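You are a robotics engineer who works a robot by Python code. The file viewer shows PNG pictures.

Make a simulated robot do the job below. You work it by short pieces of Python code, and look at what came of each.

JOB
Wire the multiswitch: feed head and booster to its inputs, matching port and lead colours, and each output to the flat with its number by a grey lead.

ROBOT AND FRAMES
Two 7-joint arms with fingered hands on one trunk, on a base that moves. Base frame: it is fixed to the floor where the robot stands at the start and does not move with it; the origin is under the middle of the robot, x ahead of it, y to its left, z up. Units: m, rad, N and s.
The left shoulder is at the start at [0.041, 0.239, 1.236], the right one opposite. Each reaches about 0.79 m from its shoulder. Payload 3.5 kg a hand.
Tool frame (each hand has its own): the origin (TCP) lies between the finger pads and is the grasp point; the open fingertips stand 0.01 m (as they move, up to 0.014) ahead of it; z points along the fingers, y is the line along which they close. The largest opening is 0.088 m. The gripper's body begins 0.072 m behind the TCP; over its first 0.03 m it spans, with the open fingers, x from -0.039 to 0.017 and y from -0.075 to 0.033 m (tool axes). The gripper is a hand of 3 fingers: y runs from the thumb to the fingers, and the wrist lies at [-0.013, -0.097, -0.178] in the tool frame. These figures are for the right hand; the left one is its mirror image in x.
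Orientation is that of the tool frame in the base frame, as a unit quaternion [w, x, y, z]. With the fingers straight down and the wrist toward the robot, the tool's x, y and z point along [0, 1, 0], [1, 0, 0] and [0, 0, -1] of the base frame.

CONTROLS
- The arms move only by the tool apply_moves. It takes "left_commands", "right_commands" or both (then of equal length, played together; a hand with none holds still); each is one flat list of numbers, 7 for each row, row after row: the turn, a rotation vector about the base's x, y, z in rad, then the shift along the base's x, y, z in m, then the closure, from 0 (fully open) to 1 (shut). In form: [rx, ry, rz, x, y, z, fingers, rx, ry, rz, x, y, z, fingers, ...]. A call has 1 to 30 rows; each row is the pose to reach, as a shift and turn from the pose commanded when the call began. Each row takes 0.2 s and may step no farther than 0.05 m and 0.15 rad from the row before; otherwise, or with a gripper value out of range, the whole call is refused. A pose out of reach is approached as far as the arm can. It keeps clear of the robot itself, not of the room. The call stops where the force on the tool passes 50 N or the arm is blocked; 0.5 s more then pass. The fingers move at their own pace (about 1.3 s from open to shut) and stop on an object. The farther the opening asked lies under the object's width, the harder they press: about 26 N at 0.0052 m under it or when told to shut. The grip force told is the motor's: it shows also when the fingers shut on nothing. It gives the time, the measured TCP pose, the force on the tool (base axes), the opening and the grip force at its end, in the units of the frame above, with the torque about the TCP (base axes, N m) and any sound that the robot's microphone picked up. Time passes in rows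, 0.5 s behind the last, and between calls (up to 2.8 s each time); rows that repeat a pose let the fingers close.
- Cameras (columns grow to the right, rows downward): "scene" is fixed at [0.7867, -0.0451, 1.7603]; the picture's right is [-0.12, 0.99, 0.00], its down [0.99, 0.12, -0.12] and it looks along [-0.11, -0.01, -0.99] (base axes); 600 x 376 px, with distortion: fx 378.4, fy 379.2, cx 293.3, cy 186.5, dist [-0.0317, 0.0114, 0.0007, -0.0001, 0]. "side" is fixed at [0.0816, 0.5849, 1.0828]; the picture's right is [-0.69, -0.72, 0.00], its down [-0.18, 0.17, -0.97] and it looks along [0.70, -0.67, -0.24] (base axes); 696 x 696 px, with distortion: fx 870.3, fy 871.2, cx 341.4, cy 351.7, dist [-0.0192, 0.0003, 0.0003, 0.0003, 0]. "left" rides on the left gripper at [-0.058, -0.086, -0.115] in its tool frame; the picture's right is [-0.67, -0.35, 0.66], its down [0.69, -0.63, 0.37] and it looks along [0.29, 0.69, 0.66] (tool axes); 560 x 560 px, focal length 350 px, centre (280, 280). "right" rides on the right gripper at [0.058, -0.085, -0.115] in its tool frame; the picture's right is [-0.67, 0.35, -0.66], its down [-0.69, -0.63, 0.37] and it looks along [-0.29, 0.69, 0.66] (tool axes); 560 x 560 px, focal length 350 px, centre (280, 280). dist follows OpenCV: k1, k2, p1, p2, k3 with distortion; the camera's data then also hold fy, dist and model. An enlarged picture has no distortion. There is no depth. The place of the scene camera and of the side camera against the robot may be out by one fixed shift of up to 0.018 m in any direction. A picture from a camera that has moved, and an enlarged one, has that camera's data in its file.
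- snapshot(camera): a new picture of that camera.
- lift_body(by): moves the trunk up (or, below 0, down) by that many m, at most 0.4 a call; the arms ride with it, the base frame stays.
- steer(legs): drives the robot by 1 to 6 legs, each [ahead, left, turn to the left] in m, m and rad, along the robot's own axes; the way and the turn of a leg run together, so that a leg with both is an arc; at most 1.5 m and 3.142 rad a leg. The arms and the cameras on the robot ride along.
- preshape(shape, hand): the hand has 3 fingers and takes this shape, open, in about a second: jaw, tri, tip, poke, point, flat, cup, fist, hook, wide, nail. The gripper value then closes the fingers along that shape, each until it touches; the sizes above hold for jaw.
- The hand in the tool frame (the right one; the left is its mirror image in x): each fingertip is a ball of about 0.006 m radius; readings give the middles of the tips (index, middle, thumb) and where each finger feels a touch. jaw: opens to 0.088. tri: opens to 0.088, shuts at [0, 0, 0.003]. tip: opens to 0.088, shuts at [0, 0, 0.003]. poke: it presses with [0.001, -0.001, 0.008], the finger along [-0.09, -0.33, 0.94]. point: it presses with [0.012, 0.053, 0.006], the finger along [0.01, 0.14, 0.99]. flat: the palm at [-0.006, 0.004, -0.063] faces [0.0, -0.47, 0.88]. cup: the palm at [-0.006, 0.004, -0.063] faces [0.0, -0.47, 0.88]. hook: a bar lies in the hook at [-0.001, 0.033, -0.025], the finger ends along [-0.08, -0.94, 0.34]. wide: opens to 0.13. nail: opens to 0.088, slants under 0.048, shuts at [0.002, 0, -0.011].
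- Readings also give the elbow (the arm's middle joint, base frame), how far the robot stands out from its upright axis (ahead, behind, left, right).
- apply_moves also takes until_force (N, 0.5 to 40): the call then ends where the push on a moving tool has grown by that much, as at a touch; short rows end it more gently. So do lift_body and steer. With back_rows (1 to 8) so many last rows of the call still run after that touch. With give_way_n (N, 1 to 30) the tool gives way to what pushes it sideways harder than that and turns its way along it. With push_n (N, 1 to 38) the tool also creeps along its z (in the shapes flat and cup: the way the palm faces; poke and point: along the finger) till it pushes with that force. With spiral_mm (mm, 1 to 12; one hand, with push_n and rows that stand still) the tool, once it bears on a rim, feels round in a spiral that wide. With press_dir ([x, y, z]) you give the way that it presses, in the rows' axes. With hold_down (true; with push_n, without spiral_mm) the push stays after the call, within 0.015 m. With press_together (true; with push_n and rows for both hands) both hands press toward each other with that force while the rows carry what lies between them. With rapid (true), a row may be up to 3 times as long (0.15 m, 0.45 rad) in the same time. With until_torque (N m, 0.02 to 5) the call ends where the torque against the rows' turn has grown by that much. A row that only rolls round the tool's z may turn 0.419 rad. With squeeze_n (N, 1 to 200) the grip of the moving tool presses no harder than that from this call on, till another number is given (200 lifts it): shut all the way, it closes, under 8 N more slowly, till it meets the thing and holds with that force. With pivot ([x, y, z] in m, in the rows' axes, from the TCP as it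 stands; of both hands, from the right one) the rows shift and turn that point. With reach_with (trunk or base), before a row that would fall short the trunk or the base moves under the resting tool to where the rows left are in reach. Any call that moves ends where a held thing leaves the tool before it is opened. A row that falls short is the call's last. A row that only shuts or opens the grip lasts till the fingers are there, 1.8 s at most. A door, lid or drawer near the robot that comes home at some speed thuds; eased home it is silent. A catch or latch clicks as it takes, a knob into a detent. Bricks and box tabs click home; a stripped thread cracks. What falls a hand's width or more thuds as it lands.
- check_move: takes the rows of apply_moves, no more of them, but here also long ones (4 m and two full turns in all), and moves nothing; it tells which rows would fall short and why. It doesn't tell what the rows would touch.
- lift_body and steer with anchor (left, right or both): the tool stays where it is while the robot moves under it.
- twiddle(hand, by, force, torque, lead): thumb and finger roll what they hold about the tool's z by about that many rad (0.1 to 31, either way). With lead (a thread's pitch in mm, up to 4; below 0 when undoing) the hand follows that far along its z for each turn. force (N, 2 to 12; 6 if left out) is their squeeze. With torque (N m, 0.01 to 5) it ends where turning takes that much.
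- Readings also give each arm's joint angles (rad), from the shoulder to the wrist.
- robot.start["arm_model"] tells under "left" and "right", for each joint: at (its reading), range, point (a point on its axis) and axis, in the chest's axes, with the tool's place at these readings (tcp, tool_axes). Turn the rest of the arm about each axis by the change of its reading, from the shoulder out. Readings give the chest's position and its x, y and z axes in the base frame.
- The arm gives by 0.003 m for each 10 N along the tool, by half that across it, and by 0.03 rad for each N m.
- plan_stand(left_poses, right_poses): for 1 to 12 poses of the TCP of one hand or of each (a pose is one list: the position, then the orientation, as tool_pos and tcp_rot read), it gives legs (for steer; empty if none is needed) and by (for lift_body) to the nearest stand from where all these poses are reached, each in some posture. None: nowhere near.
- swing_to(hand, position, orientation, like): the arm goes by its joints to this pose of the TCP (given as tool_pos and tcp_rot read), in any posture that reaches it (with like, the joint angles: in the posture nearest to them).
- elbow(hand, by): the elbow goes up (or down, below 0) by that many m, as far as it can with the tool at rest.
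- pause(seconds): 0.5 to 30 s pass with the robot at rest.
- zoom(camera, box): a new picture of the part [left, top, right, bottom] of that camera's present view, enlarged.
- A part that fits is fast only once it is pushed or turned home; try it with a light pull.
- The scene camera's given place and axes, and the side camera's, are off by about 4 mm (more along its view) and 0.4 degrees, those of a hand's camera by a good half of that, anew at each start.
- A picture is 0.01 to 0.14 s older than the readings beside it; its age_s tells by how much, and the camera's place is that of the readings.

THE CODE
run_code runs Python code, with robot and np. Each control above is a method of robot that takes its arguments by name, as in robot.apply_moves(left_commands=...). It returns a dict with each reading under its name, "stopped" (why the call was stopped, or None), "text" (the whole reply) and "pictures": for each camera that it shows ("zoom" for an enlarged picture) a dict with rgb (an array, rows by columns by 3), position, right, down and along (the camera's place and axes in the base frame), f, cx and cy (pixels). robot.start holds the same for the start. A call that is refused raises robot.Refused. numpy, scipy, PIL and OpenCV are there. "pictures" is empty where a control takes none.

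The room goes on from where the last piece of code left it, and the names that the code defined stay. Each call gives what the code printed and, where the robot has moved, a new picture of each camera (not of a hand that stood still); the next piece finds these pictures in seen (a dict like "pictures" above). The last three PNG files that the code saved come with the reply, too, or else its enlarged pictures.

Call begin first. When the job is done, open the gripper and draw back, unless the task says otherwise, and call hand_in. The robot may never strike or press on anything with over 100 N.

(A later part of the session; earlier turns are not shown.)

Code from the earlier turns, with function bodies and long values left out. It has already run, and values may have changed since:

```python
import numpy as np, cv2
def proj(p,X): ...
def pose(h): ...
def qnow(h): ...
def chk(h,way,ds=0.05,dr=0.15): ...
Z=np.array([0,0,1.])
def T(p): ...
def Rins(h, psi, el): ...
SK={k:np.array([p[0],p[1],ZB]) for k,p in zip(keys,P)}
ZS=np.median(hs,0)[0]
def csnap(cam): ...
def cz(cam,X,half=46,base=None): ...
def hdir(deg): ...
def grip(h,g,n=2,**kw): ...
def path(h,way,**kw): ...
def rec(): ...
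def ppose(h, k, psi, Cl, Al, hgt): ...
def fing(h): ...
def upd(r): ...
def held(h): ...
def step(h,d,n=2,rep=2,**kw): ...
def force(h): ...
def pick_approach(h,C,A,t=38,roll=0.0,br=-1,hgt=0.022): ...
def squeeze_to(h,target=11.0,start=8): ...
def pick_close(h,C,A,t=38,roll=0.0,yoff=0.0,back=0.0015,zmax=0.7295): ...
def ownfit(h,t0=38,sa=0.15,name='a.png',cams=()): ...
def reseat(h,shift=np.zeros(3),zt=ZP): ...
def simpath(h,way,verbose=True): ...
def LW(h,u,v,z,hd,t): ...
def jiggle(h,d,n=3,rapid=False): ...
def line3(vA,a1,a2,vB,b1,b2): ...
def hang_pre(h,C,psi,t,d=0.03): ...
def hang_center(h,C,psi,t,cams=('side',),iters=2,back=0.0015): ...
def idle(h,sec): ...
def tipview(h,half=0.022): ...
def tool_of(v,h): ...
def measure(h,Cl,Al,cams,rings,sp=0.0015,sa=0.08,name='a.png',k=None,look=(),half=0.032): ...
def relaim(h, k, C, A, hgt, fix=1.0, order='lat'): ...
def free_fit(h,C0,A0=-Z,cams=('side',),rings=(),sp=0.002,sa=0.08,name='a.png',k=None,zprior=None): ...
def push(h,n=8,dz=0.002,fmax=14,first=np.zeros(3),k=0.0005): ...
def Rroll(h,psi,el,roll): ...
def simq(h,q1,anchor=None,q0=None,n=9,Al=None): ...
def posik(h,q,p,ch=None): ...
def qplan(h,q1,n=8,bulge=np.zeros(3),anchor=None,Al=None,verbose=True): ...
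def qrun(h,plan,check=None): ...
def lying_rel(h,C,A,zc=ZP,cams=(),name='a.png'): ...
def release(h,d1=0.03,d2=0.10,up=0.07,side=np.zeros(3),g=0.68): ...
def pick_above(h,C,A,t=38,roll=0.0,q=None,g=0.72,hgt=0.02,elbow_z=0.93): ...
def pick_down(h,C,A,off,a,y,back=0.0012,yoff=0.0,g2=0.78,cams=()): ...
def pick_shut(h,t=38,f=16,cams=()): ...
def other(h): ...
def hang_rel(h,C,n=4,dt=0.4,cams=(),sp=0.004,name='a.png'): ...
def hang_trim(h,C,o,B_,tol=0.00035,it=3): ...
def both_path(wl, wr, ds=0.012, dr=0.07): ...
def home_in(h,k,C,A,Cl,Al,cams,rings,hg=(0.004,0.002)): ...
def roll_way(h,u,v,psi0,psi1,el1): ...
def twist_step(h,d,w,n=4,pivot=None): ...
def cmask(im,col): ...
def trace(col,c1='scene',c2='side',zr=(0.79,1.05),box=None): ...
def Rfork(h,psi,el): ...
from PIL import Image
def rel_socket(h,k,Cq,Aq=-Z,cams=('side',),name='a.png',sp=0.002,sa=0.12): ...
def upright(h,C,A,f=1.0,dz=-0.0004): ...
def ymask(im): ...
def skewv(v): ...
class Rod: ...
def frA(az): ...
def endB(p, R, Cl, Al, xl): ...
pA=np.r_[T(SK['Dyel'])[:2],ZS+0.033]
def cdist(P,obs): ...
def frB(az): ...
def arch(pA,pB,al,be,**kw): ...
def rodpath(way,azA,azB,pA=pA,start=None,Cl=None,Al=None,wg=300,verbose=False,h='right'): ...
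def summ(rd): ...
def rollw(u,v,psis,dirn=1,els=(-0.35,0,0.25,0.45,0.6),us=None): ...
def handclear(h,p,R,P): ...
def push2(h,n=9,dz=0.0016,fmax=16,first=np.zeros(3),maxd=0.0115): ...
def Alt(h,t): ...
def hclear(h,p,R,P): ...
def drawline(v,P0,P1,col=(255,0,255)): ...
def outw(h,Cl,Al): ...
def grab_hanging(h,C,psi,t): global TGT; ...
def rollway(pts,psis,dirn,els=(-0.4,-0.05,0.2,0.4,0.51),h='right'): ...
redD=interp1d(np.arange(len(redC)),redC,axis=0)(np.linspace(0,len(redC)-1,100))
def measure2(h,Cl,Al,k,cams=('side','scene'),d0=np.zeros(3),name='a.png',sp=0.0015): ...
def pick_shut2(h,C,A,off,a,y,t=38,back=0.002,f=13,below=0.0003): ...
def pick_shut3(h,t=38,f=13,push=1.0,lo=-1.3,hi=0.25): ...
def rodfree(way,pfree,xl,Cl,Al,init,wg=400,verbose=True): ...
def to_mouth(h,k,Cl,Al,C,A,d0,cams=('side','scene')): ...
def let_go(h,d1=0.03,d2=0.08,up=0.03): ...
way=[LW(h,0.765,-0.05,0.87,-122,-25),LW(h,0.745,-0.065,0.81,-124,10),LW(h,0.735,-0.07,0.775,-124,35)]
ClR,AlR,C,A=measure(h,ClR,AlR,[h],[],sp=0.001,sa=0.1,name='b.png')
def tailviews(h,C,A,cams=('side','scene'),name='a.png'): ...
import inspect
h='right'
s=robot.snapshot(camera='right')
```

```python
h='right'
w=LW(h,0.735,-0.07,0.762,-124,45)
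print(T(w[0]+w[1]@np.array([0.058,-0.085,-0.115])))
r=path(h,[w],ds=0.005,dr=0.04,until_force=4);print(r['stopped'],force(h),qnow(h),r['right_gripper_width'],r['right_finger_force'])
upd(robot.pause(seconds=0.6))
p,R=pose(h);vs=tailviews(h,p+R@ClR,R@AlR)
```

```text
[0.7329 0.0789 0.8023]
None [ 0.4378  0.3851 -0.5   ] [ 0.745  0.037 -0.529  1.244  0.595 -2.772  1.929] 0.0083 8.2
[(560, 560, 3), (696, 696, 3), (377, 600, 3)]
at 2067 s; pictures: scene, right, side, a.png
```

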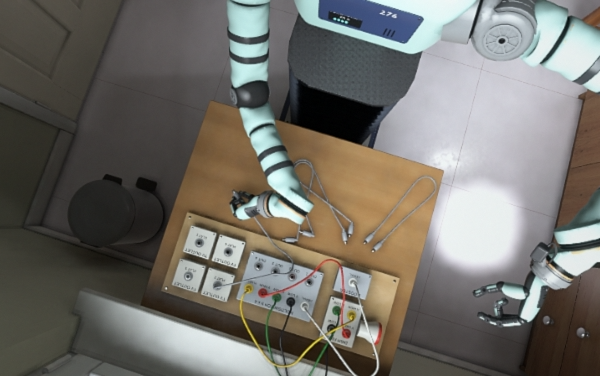

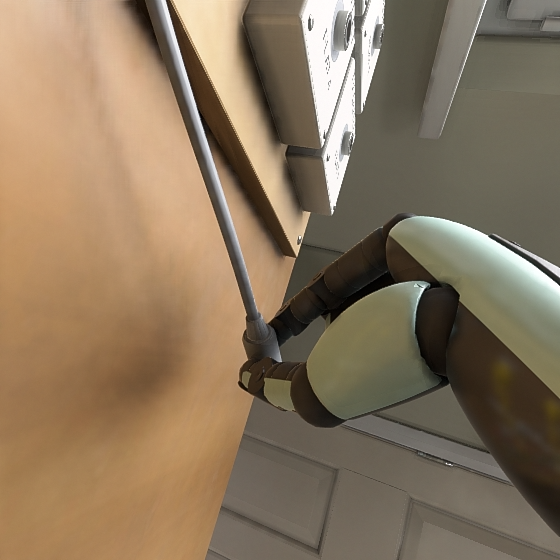

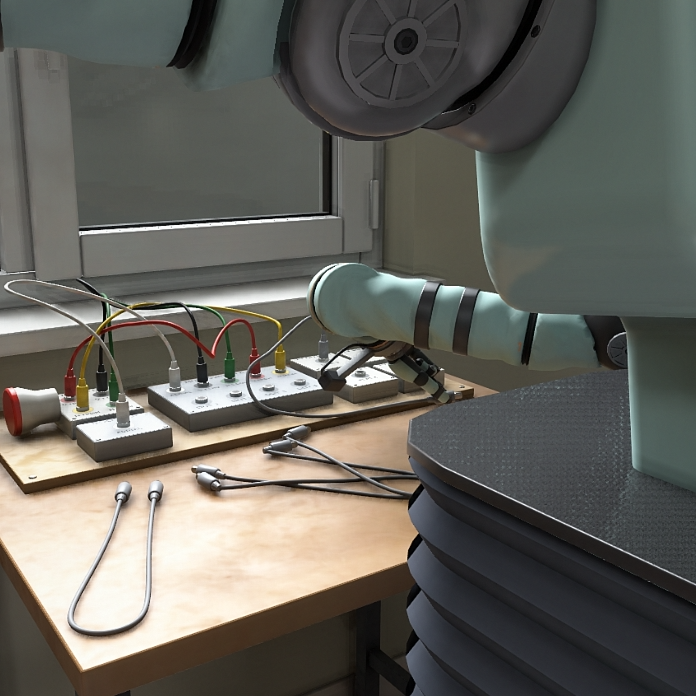

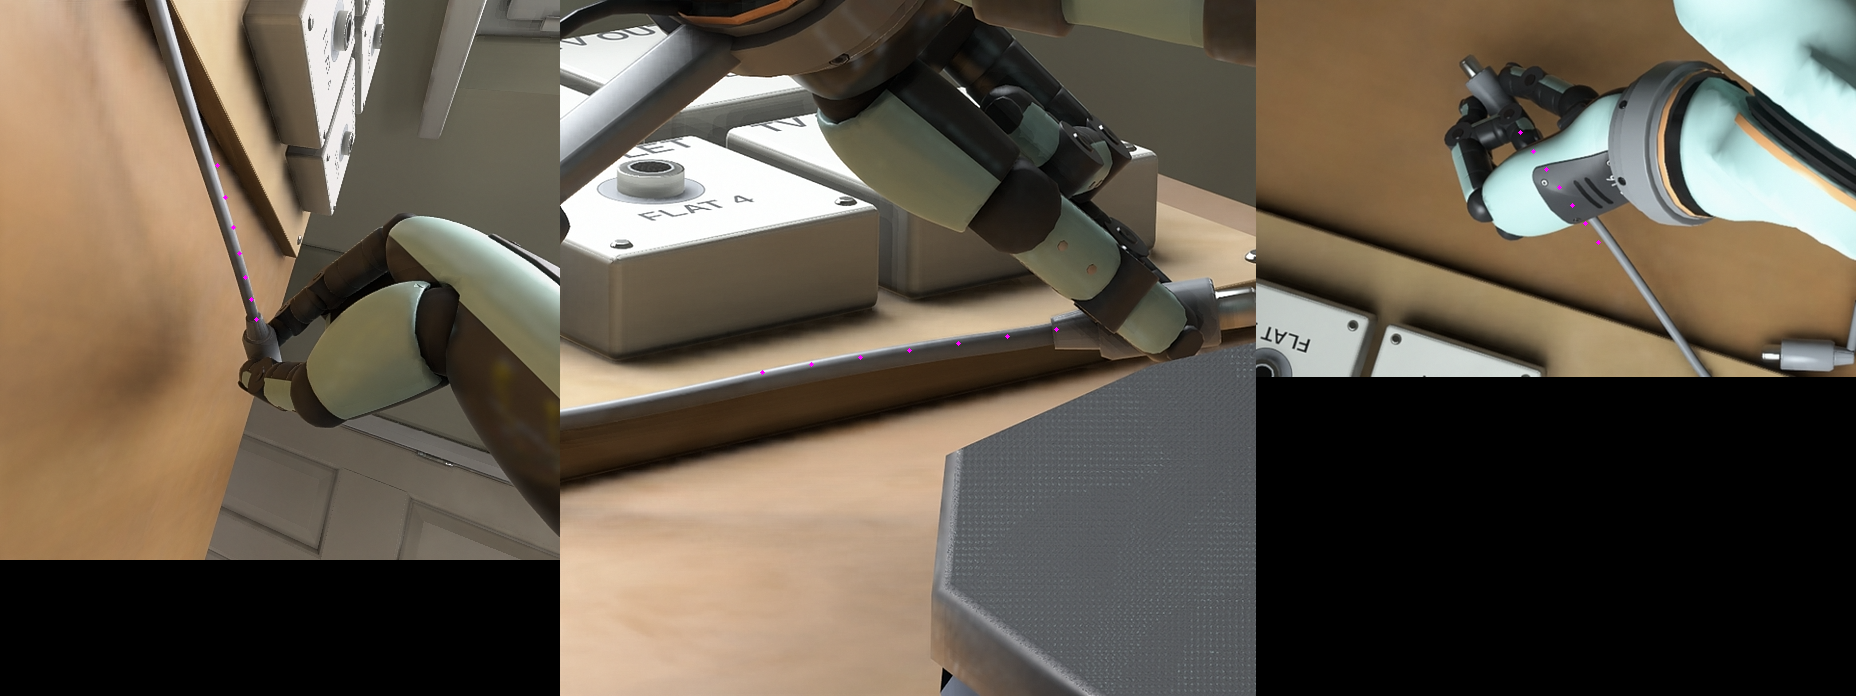

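```python
h='right'
r=path(h,[LW(h,0.737,-0.068,0.775,-124,22)],ds=0.005,dr=0.04,until_force=4);print(r['stopped'],force(h),qnow(h),r['right_gripper_width'],r['right_finger_force'])
upd(robot.pause(seconds=0.6))
p,R=pose(h);vs=tailviews(h,p+R@ClR,R@AlR)
```

```text
None [ 0.0096 -0.6082 -0.5   ] [ 0.641  0.169 -0.51   1.607  0.674 -2.59   1.962] 0.0083 7.7
[(560, 560, 3), (696, 696, 3), (377, 600, 3)]
at 2070 s; pictures: scene, right, side, a.png
```

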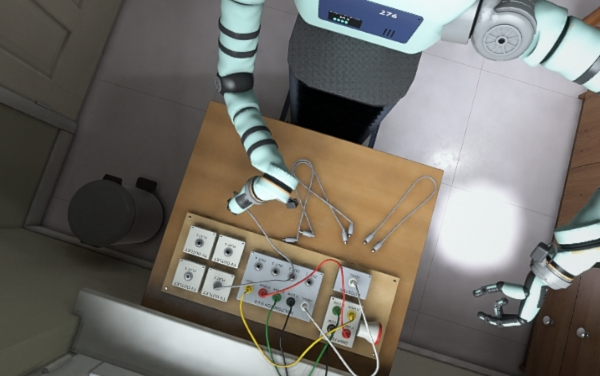

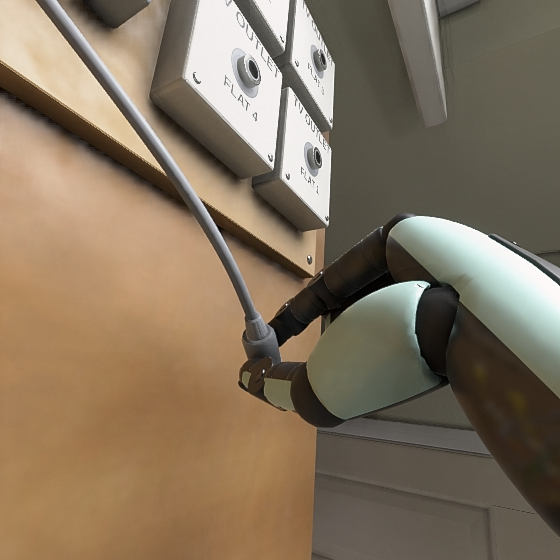

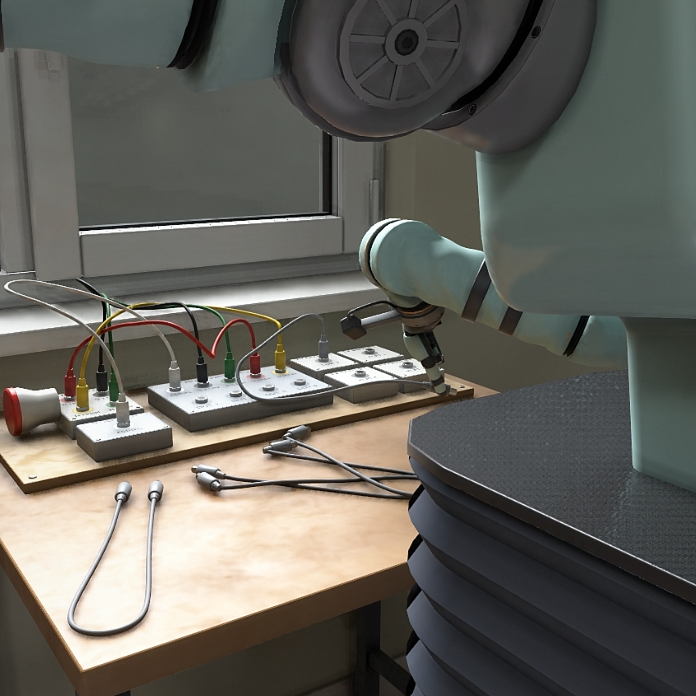

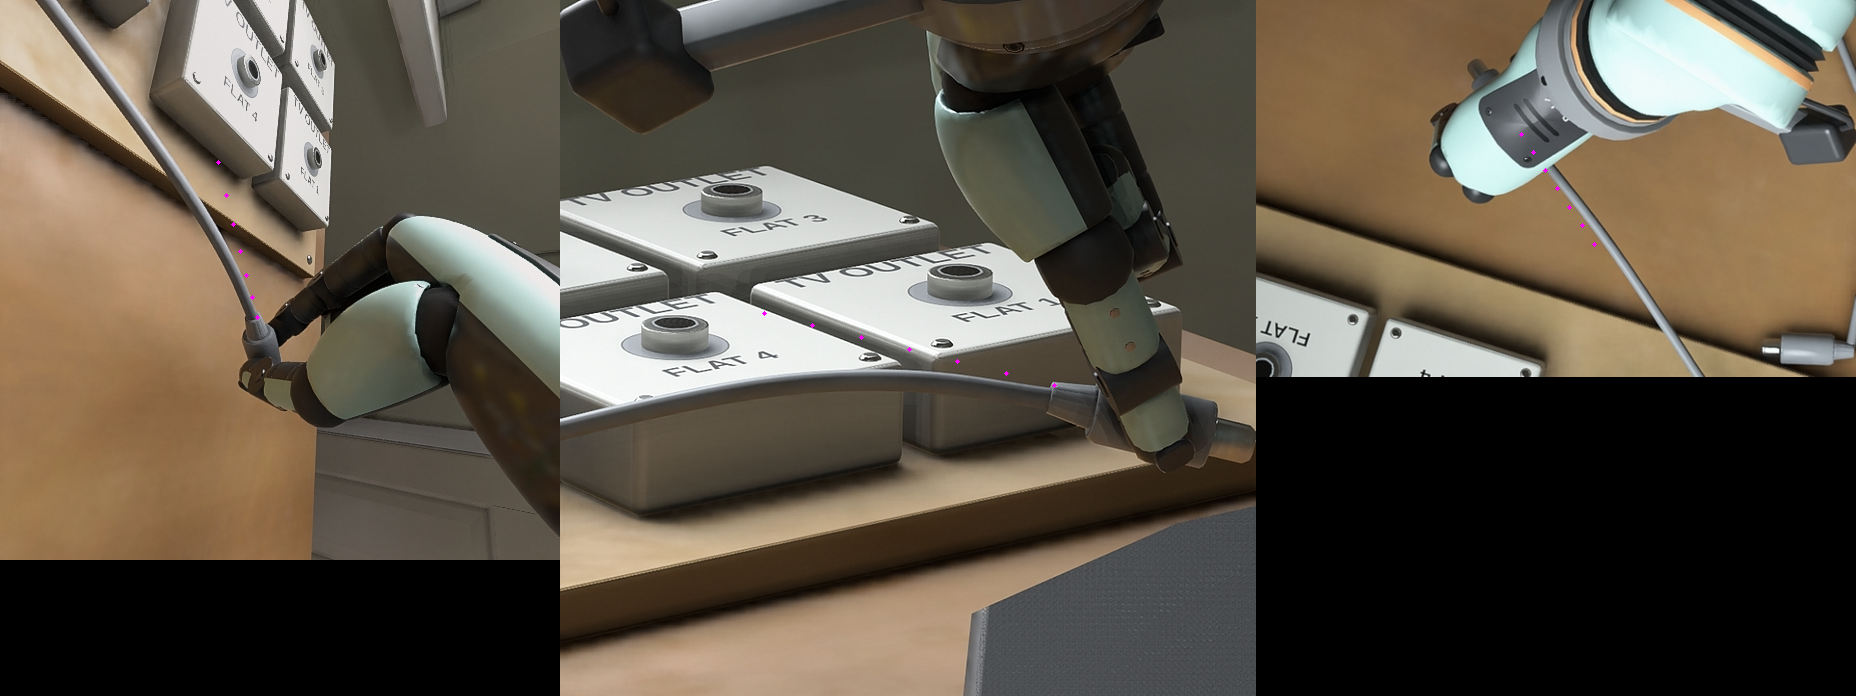

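```python
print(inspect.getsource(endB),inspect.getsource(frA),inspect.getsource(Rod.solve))
h='right'
way=[LW(h,0.745,-0.065,0.81,-124,10),LW(h,0.755,-0.05,0.87,-122,-15),LW(h,0.77,0.0,0.92,-125,-28),LW(h,0.80,0.06,0.91,-125,-32),LW(h,0.84,0.10,0.86,-123,-45),ppose(h,'O2',1.0,ClR,AlR,0.035)]
simpath(h,way);print(chk(h,way)['text'][:200])
print(pA)
```

```text
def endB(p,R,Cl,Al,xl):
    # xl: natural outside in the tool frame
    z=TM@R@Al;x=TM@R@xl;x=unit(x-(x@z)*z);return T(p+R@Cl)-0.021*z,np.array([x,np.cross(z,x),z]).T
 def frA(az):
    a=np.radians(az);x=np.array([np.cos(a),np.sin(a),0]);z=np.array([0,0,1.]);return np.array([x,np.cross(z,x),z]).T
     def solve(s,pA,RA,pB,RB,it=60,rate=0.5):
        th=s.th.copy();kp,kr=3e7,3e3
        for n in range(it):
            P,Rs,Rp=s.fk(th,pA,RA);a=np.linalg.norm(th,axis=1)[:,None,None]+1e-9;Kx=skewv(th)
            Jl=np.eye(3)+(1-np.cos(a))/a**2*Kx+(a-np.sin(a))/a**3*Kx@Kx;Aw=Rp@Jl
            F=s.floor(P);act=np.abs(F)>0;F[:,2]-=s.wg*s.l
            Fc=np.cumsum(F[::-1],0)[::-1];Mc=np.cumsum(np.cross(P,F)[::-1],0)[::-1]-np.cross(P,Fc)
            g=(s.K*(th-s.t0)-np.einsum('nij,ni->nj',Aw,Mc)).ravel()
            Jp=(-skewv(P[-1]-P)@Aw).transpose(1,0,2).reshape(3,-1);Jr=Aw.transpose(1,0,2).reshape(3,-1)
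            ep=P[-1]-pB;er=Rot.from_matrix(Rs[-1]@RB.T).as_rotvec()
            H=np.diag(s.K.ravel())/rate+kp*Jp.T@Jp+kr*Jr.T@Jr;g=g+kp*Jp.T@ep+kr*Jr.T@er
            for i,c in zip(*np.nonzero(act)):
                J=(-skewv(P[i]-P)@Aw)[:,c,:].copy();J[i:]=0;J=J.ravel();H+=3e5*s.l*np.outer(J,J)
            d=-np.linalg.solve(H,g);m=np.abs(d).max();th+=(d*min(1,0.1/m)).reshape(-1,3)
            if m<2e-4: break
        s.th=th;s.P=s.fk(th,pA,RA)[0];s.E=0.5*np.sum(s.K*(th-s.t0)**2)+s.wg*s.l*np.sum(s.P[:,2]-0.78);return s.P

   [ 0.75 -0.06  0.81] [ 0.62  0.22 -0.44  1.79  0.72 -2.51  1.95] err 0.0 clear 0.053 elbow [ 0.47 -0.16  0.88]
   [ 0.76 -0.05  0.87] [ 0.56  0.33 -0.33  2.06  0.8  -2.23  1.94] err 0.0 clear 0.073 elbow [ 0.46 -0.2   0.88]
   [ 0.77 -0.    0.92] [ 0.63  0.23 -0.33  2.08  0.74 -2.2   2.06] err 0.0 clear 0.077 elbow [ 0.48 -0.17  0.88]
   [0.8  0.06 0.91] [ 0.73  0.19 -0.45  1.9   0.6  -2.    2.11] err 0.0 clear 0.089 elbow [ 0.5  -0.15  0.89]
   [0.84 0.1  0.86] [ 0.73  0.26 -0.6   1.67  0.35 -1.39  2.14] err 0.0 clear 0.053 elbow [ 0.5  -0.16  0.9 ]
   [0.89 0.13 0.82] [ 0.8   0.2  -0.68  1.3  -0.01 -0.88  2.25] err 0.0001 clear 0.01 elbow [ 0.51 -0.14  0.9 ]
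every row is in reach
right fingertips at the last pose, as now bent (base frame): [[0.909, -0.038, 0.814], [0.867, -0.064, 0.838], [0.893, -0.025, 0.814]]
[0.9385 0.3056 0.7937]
at 2070 s; pictures: scene, side
```

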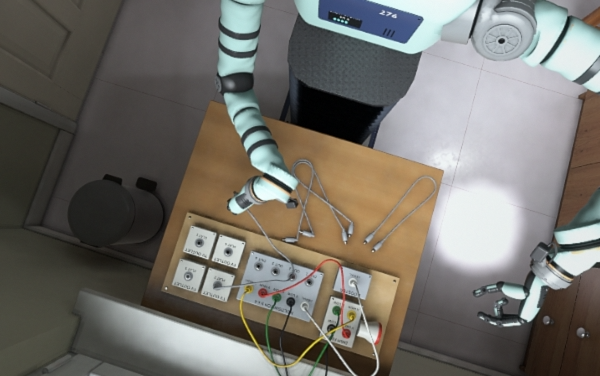

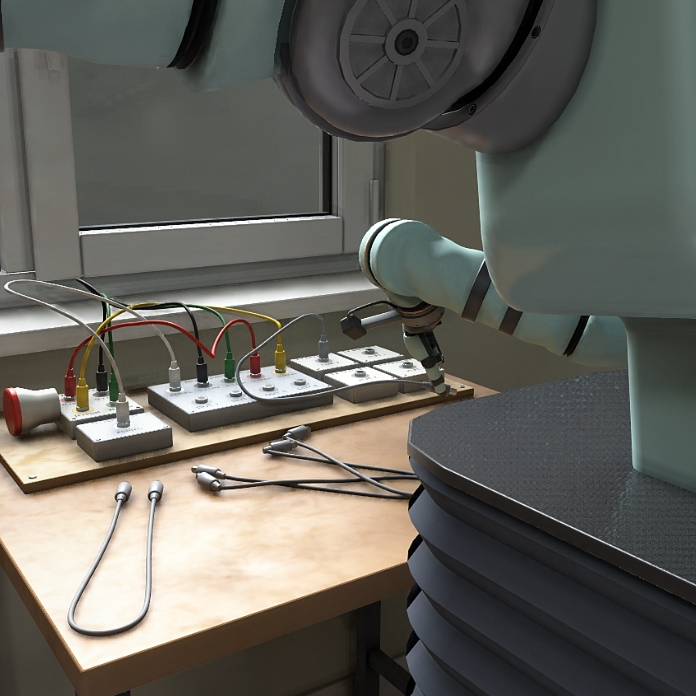

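```python
h='right'
grip(h,1.0,2,squeeze_n=14)
r=path(h,way[:2],ds=0.012,dr=0.08,until_force=5);print(r['stopped'],force(h),qnow(h),r['right_gripper_width'],r['right_finger_force'])
```

```text
None [-0.2951 -0.054  -1.    ] [ 0.567  0.342 -0.342  2.066  0.815 -2.244  1.967] 0.0079 6.1
at 2075 s; pictures: scene, right, side
```

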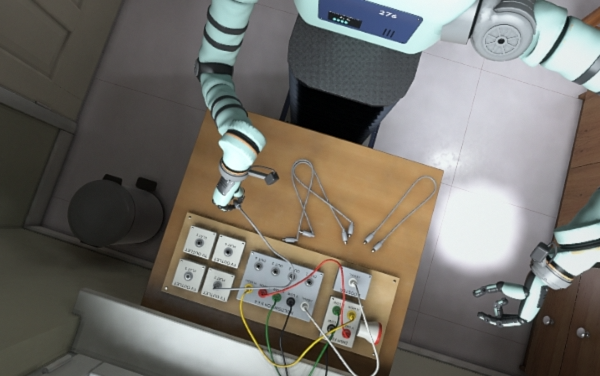

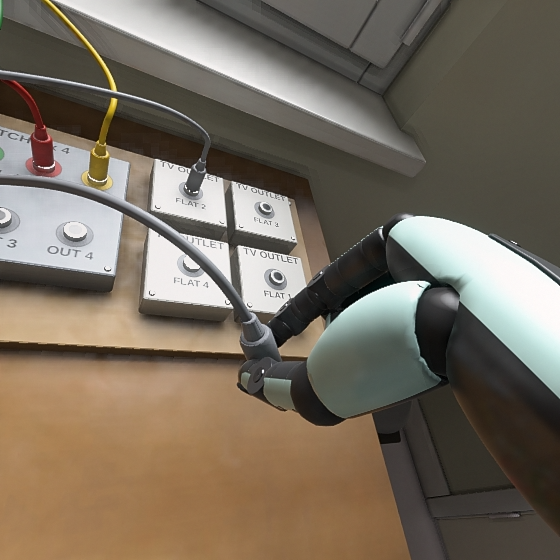

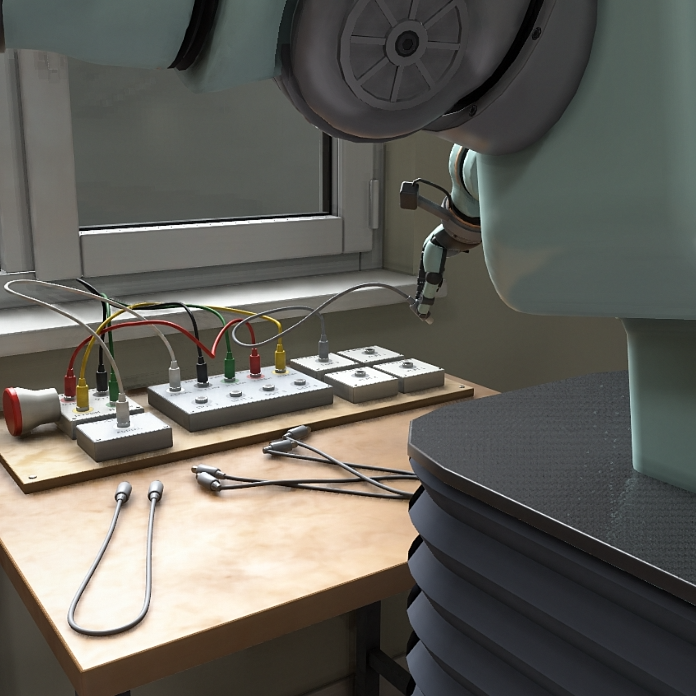

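```python
h='right'
w2=[LW(h,0.77,-0.05,0.93,-122,-35),LW(h,0.785,-0.02,0.955,-125,-45)]
simpath(h,w2)
r=path(h,w2,ds=0.012,dr=0.08,until_force=5);print(r['stopped'],force(h),qnow(h),r['right_gripper_width'],r['right_finger_force'])
```

```text
[ 0.77 -0.05  0.93] [ 0.54  0.41 -0.2   2.17  0.85 -1.95  1.94] err 0.0 clear 0.079 elbow [ 0.45 -0.23  0.88]
   [ 0.78 -0.02  0.96] [ 0.57  0.34 -0.22  2.16  0.72 -1.83  2.  ] err 0.0 clear 0.075 elbow [ 0.46 -0.21  0.88]
None [ 0.2147 -0.0624 -0.3   ] [ 0.559  0.333 -0.222  2.169  0.714 -1.829  1.991] 0.0073 6.6
at 2081 s; pictures: scene, right, side
```

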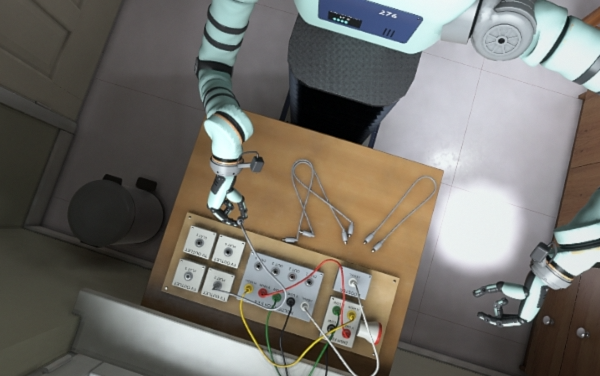

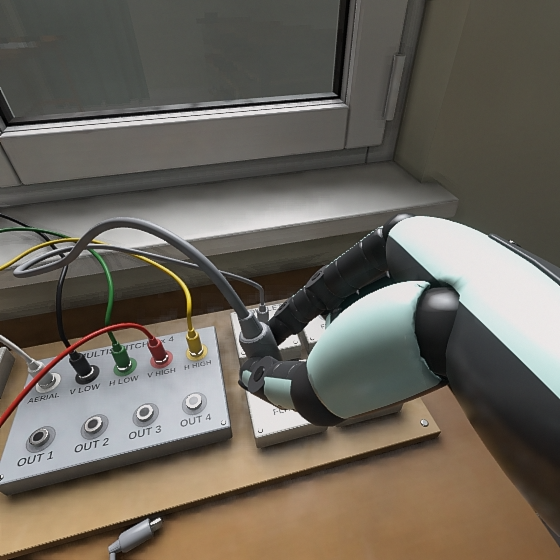

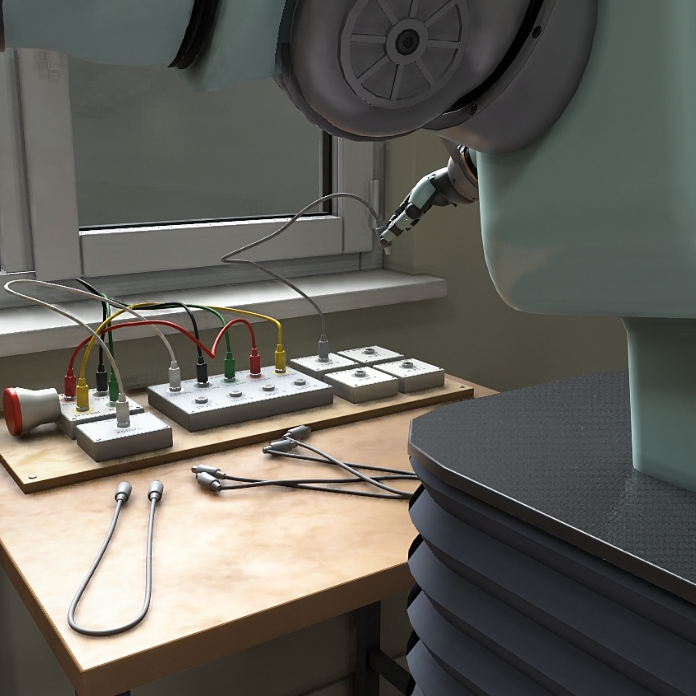

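```python
h='right'
upd(robot.pause(seconds=0.5));fing(h)
out=ownfit(h,35);print(out[:2], outw(h,out[0],out[1]))
```

```text
t 2084.6 w 0.0073 f 6.4 tips [[0.0001, 0.0098, 0.0039], [0.0011, -0.0117, 0.002]] touch [[0.0013, 0.0071, 0.0044], None, [0.0008, -0.0058, 0.0027]] F [-0.06, 0.0, 0.02]
  Cl [ 0.0017 -0.0004  0.0008] Al [-0.9331 -0.0728  0.3522] tilt 20.7 axis [-0.2912 -0.299  -0.9088] [0.78]
  rel. to GC: outward -1.4 mm, toward pin -2.3 mm
(array([ 0.0017, -0.0004,  0.0008]), array([-0.9331, -0.0728,  0.3522])) (np.float64(-1.4290016592793784), np.float64(-2.347614746336882))
at 2085 s; pictures: scene, side, a.png
```

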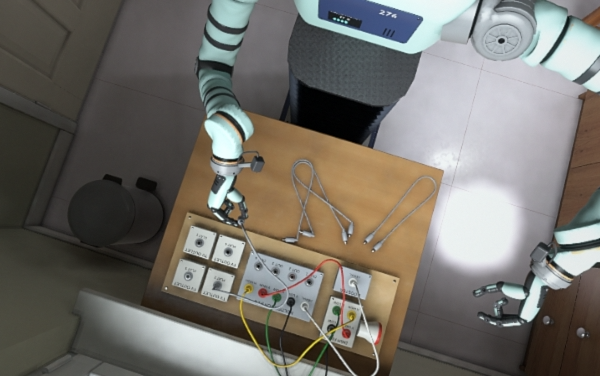

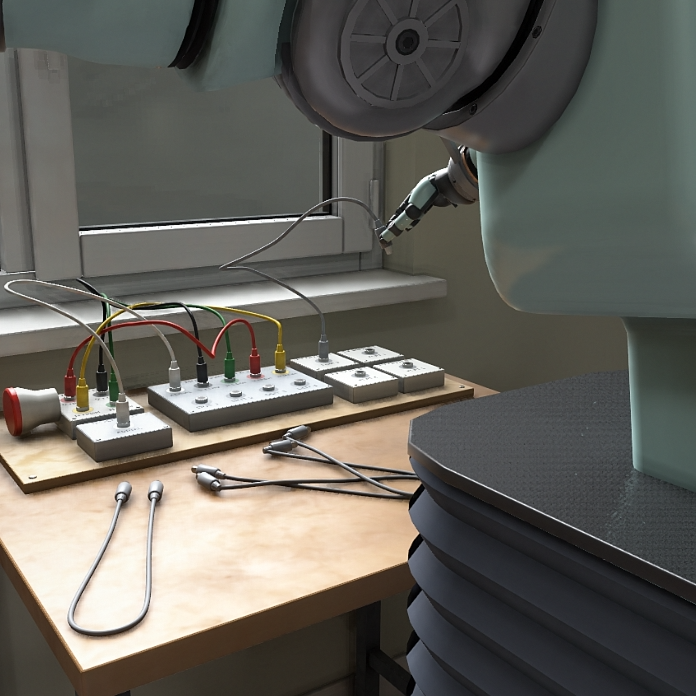

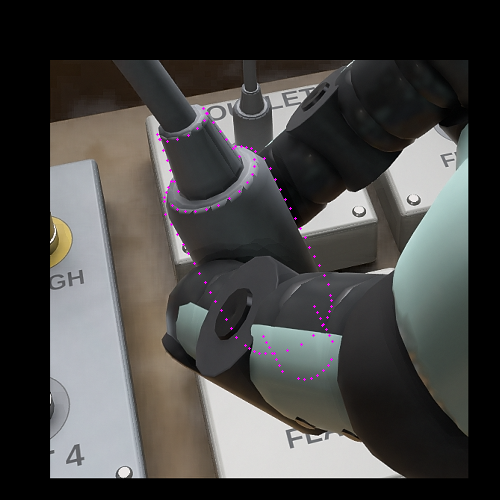

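```python
h='right'
ClR,AlR=out[0],out[1]
grip(h,1.0,2,squeeze_n=20);fing(h)
w3=[LW(h,0.80,0.04,0.94,-128,-48),LW(h,0.83,0.09,0.90,-128,-52)]
simpath(h,w3+[ppose(h,'O2',0.9,ClR,AlR,0.03),ppose(h,'O2',0.9,ClR,AlR,-0.01)])
r=path(h,w3,ds=0.015,dr=0.08,until_force=5);print(r['stopped'],force(h),qnow(h),r['right_gripper_width'],r['right_finger_force'])
out=ownfit(h,22);print(out[:2], outw(h,out[0],out[1]))
```

```text
t 2088.3 w 0.0092 f 9.0 tips [[0.0001, 0.0098, 0.0039], [0.0001, -0.0109, 0.002]] touch [[0.0008, 0.0066, 0.003], None, [-0.0001, -0.0076, 0.0015]] F [-0.01, -0.3, -0.3]
   [0.8  0.04 0.94] [ 0.6   0.21 -0.37  2.04  0.46 -1.73  2.09] err 0.0 clear 0.072 elbow [ 0.47 -0.16  0.88]
   [0.83 0.09 0.9 ] [ 0.64  0.18 -0.5   1.81  0.25 -1.44  2.16] err 0.0 clear 0.075 elbow [ 0.47 -0.15  0.88]
   [0.89 0.13 0.81] [ 0.67  0.07 -0.56  1.2  -0.58 -0.61  2.58] err 0.0 clear 0.003 elbow [ 0.48 -0.11  0.88]
   [0.89 0.13 0.77] [ 0.67  0.02 -0.52  1.02 -0.88 -0.49  2.78] err 0.0001 clear -0.037 elbow [ 0.47 -0.1   0.88]
None [-0.4835  0.4198 -0.4   ] [ 0.668  0.23  -0.541  1.82   0.279 -1.463  2.224] 0.0091 9.1
  Cl [0.0004 0.0001 0.002 ] Al [-0.9707  0.0149  0.24  ] tilt 13.9 axis [-0.24   -0.333  -0.9119] [0.71]
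  rel. to GC: outward -0.9 mm, toward pin -0.6 mm
(array([0.0004, 0.0001, 0.002 ]), array([-0.9707,  0.0149,  0.24  ])) (np.float64(-0.8813203349338276), np.float64(-0.6138749818620449))
at 2094 s; pictures: scene, right, side, a.png
```

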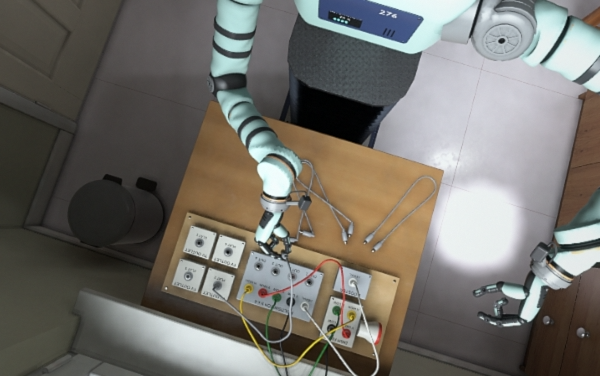

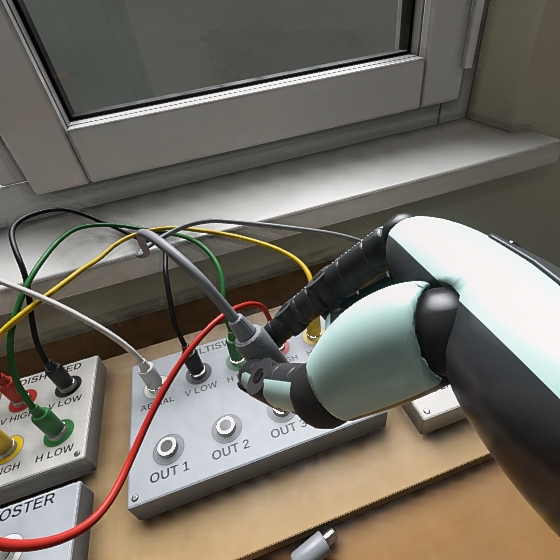

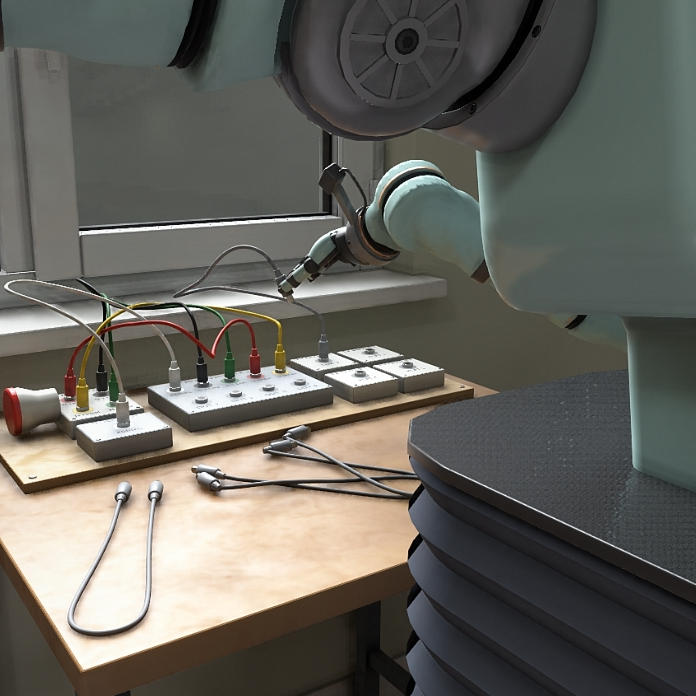

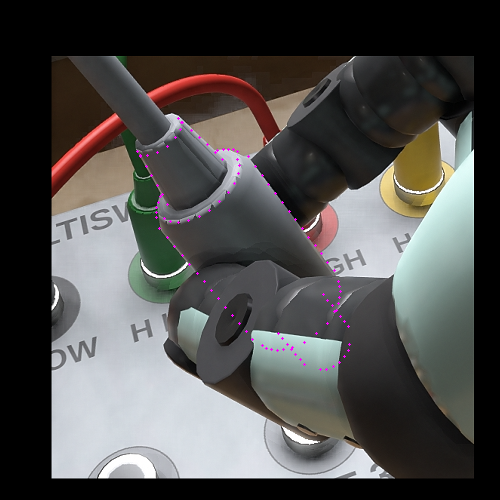

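```python
h='right'
ClR,AlR=out[0],out[1]
def ppose_el(h,k,psi,el,Cl,Al,hgt):
    R=Rins(h,psi,np.radians(el));return np.r_[SK[k][:2],ZS+hgt]-R@(Cl+Al*0.021),R
p1,R1=ppose_el(h,'O2',1.0,20,ClR,AlR,0.012)
d=hdir(np.degrees(1.0))
w4=[(p1-0.035*d+0.03*Z,R1),(p1-0.025*d+0.004*Z,R1),(p1,R1)]
simpath(h,w4)
for w in w4: print(hclear(h,*w,redD))
```

```text
   [0.87 0.1  0.82] [ 0.63  0.25 -0.6   1.4  -0.22 -0.59  2.38] err 0.0 clear 0.017 elbow [ 0.47 -0.17  0.88]
   [0.88 0.11 0.8 ] [ 0.63  0.18 -0.58  1.27 -0.36 -0.49  2.42] err 0.0001 clear -0.009 elbow [ 0.47 -0.15  0.88]
   [0.89 0.13 0.79] [ 0.68  0.1  -0.55  1.14 -0.44 -0.44  2.44] err 0.0001 clear -0.013 elbow [ 0.48 -0.12  0.88]
[0.027 0.134 0.123]
[0.031 0.114 0.111]
[0.021 0.089 0.087]
at 2094 s; pictures: none, as the robot has not moved
```

```python
h='right'
r=path(h,w4,ds=0.015,dr=0.08,until_force=6);print(r['stopped'],force(h),qnow(h),r['right_gripper_width'],r['right_finger_force'])
t=np.radians(12)
ClR,AlR,C,A,d0=measure2(h,ClR,np.array([-np.cos(t),0,np.sin(t)]),'O2')
```

```text
None [-0.1704  0.3755  0.2   ] [ 0.684  0.117 -0.565  1.168 -0.412 -0.478  2.443] 0.0091 8.9
  Cl [ 0.0005 -0.      0.0021] tilt 12.8 outw -0.8 pin -0.7 [0.5] axis(hand) [-0.0942 -0.0983 -0.9907] | fixed cams: shift [0.2 1.3 0.7] axis [-0.0824 -0.1113 -0.9904] [0.63, 0.5]
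  tip - socket (mm) [ 0.4  1.1 11.7]
at 2101 s; pictures: scene, right, side, a.png
```

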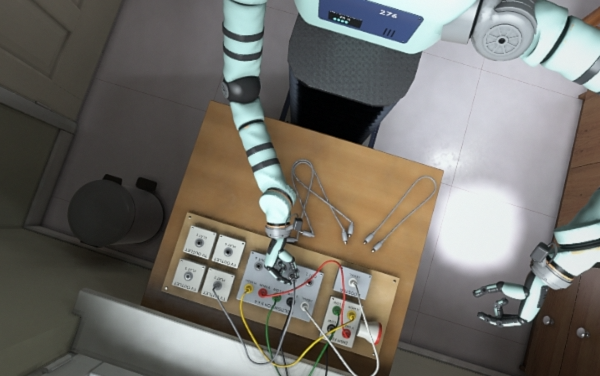

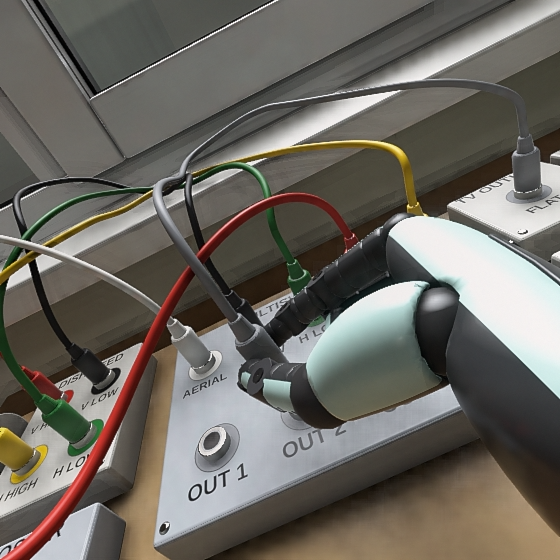

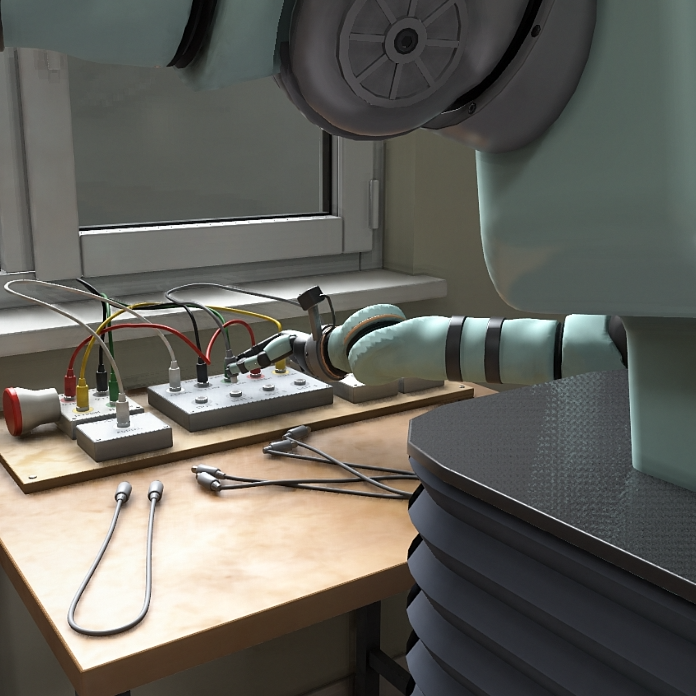

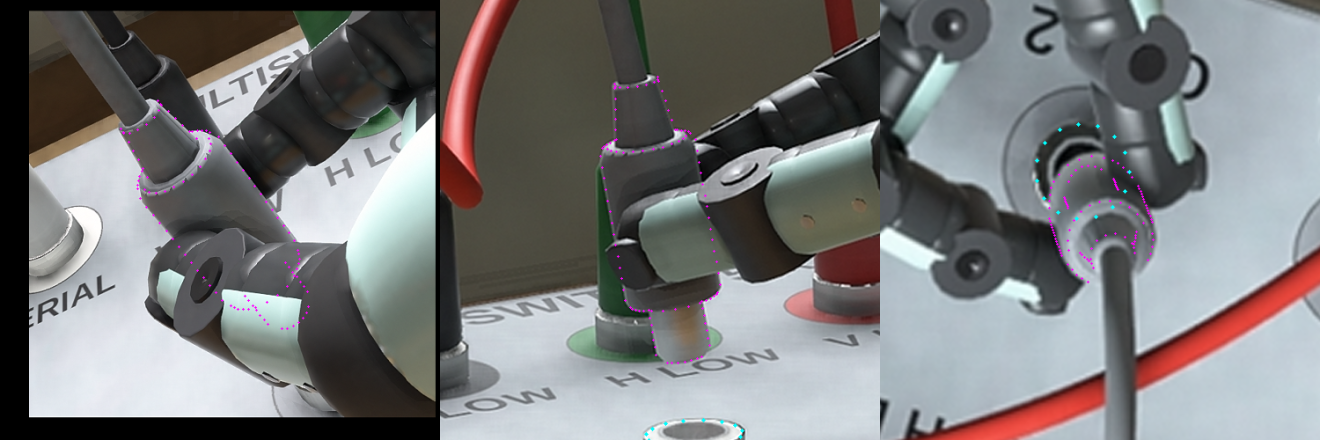

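```python
h='right'
relaim(h,'O2',C,A,0.002,fix=0.3)
ClR,AlR,C,A,d0=measure2(h,ClR,AlR,'O2',d0=d0)
print(force(h),qnow(h))
```

```text
moved [-1.  -1.8 -9.7] F [-0.  -0.1 -0.5] None
  Cl [ 0.0006 -0.0002  0.0019] tilt 12.8 outw -1.0 pin -0.8 [0.49] axis(hand) [-0.0678 -0.0663 -0.9955] | fixed cams: shift [2.  0.6 1.3] axis [-0.0835 -0.083  -0.993 ] [0.7, 0.48]
  tip - socket (mm) [-0.4  0.8  3. ]
[-0.0071 -0.0725 -0.48  ] [ 0.66   0.079 -0.506  1.114 -0.56  -0.368  2.484]
at 2102 s; pictures: scene, right, side, a.png
```

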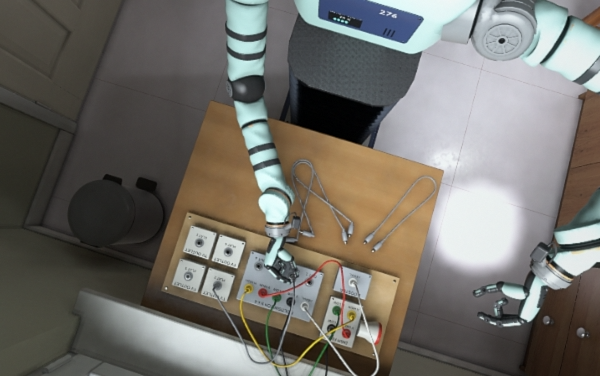

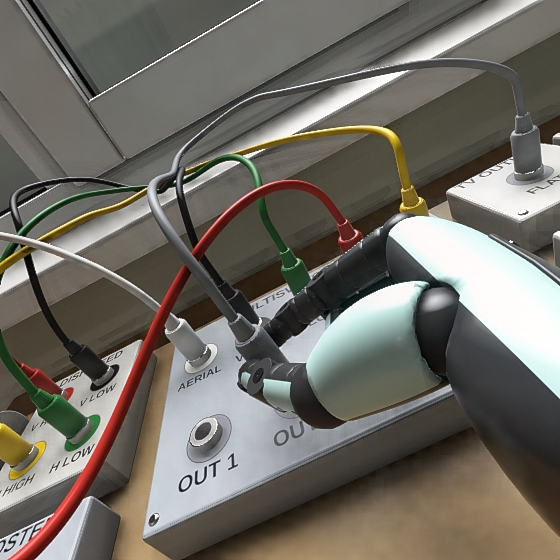

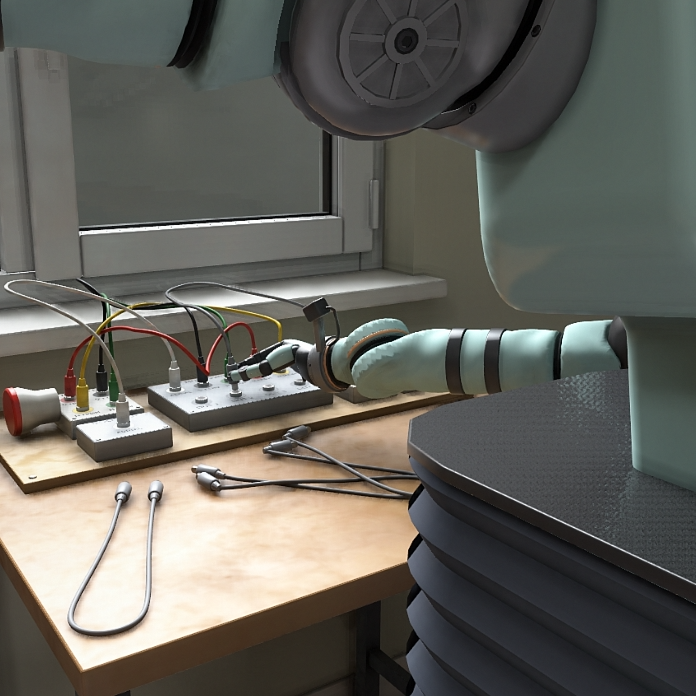

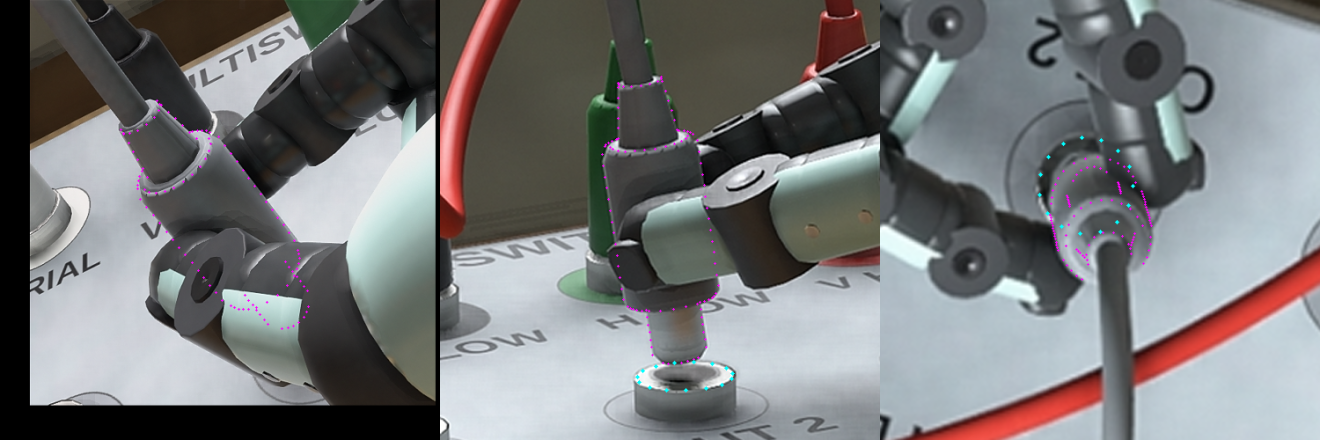

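```python
h='right';k='O2'
e=np.r_[SK[k][:2],0]-(C+0.021*A)*[1,1,0];hg=(C+0.021*A)[2]-ZS
r=step(h,0.8*e-(hg+0.0015)*Z,n=3,rep=1,squeeze_n=14);print(force(h),r['right_finger_force'],r['right_gripper_width'])
ClR,AlR,C,A,d0=measure2(h,ClR,AlR,'O2',d0=d0)
```

```text
[1.5559 0.3864 1.3   ] 6.1 0.008
  Cl [ 0.0008 -0.0001  0.0027] tilt 12.7 outw -0.1 pin -0.9 [0.5] axis(hand) [-0.029  -0.094  -0.9952] | fixed cams: shift [0.2 1.7 0.4] axis [-0.0289 -0.1267 -0.9915] [0.69, 0.49]
  tip - socket (mm) [-0.1  0.2 -0.2]
at 2103 s; pictures: scene, right, side, a.png
```

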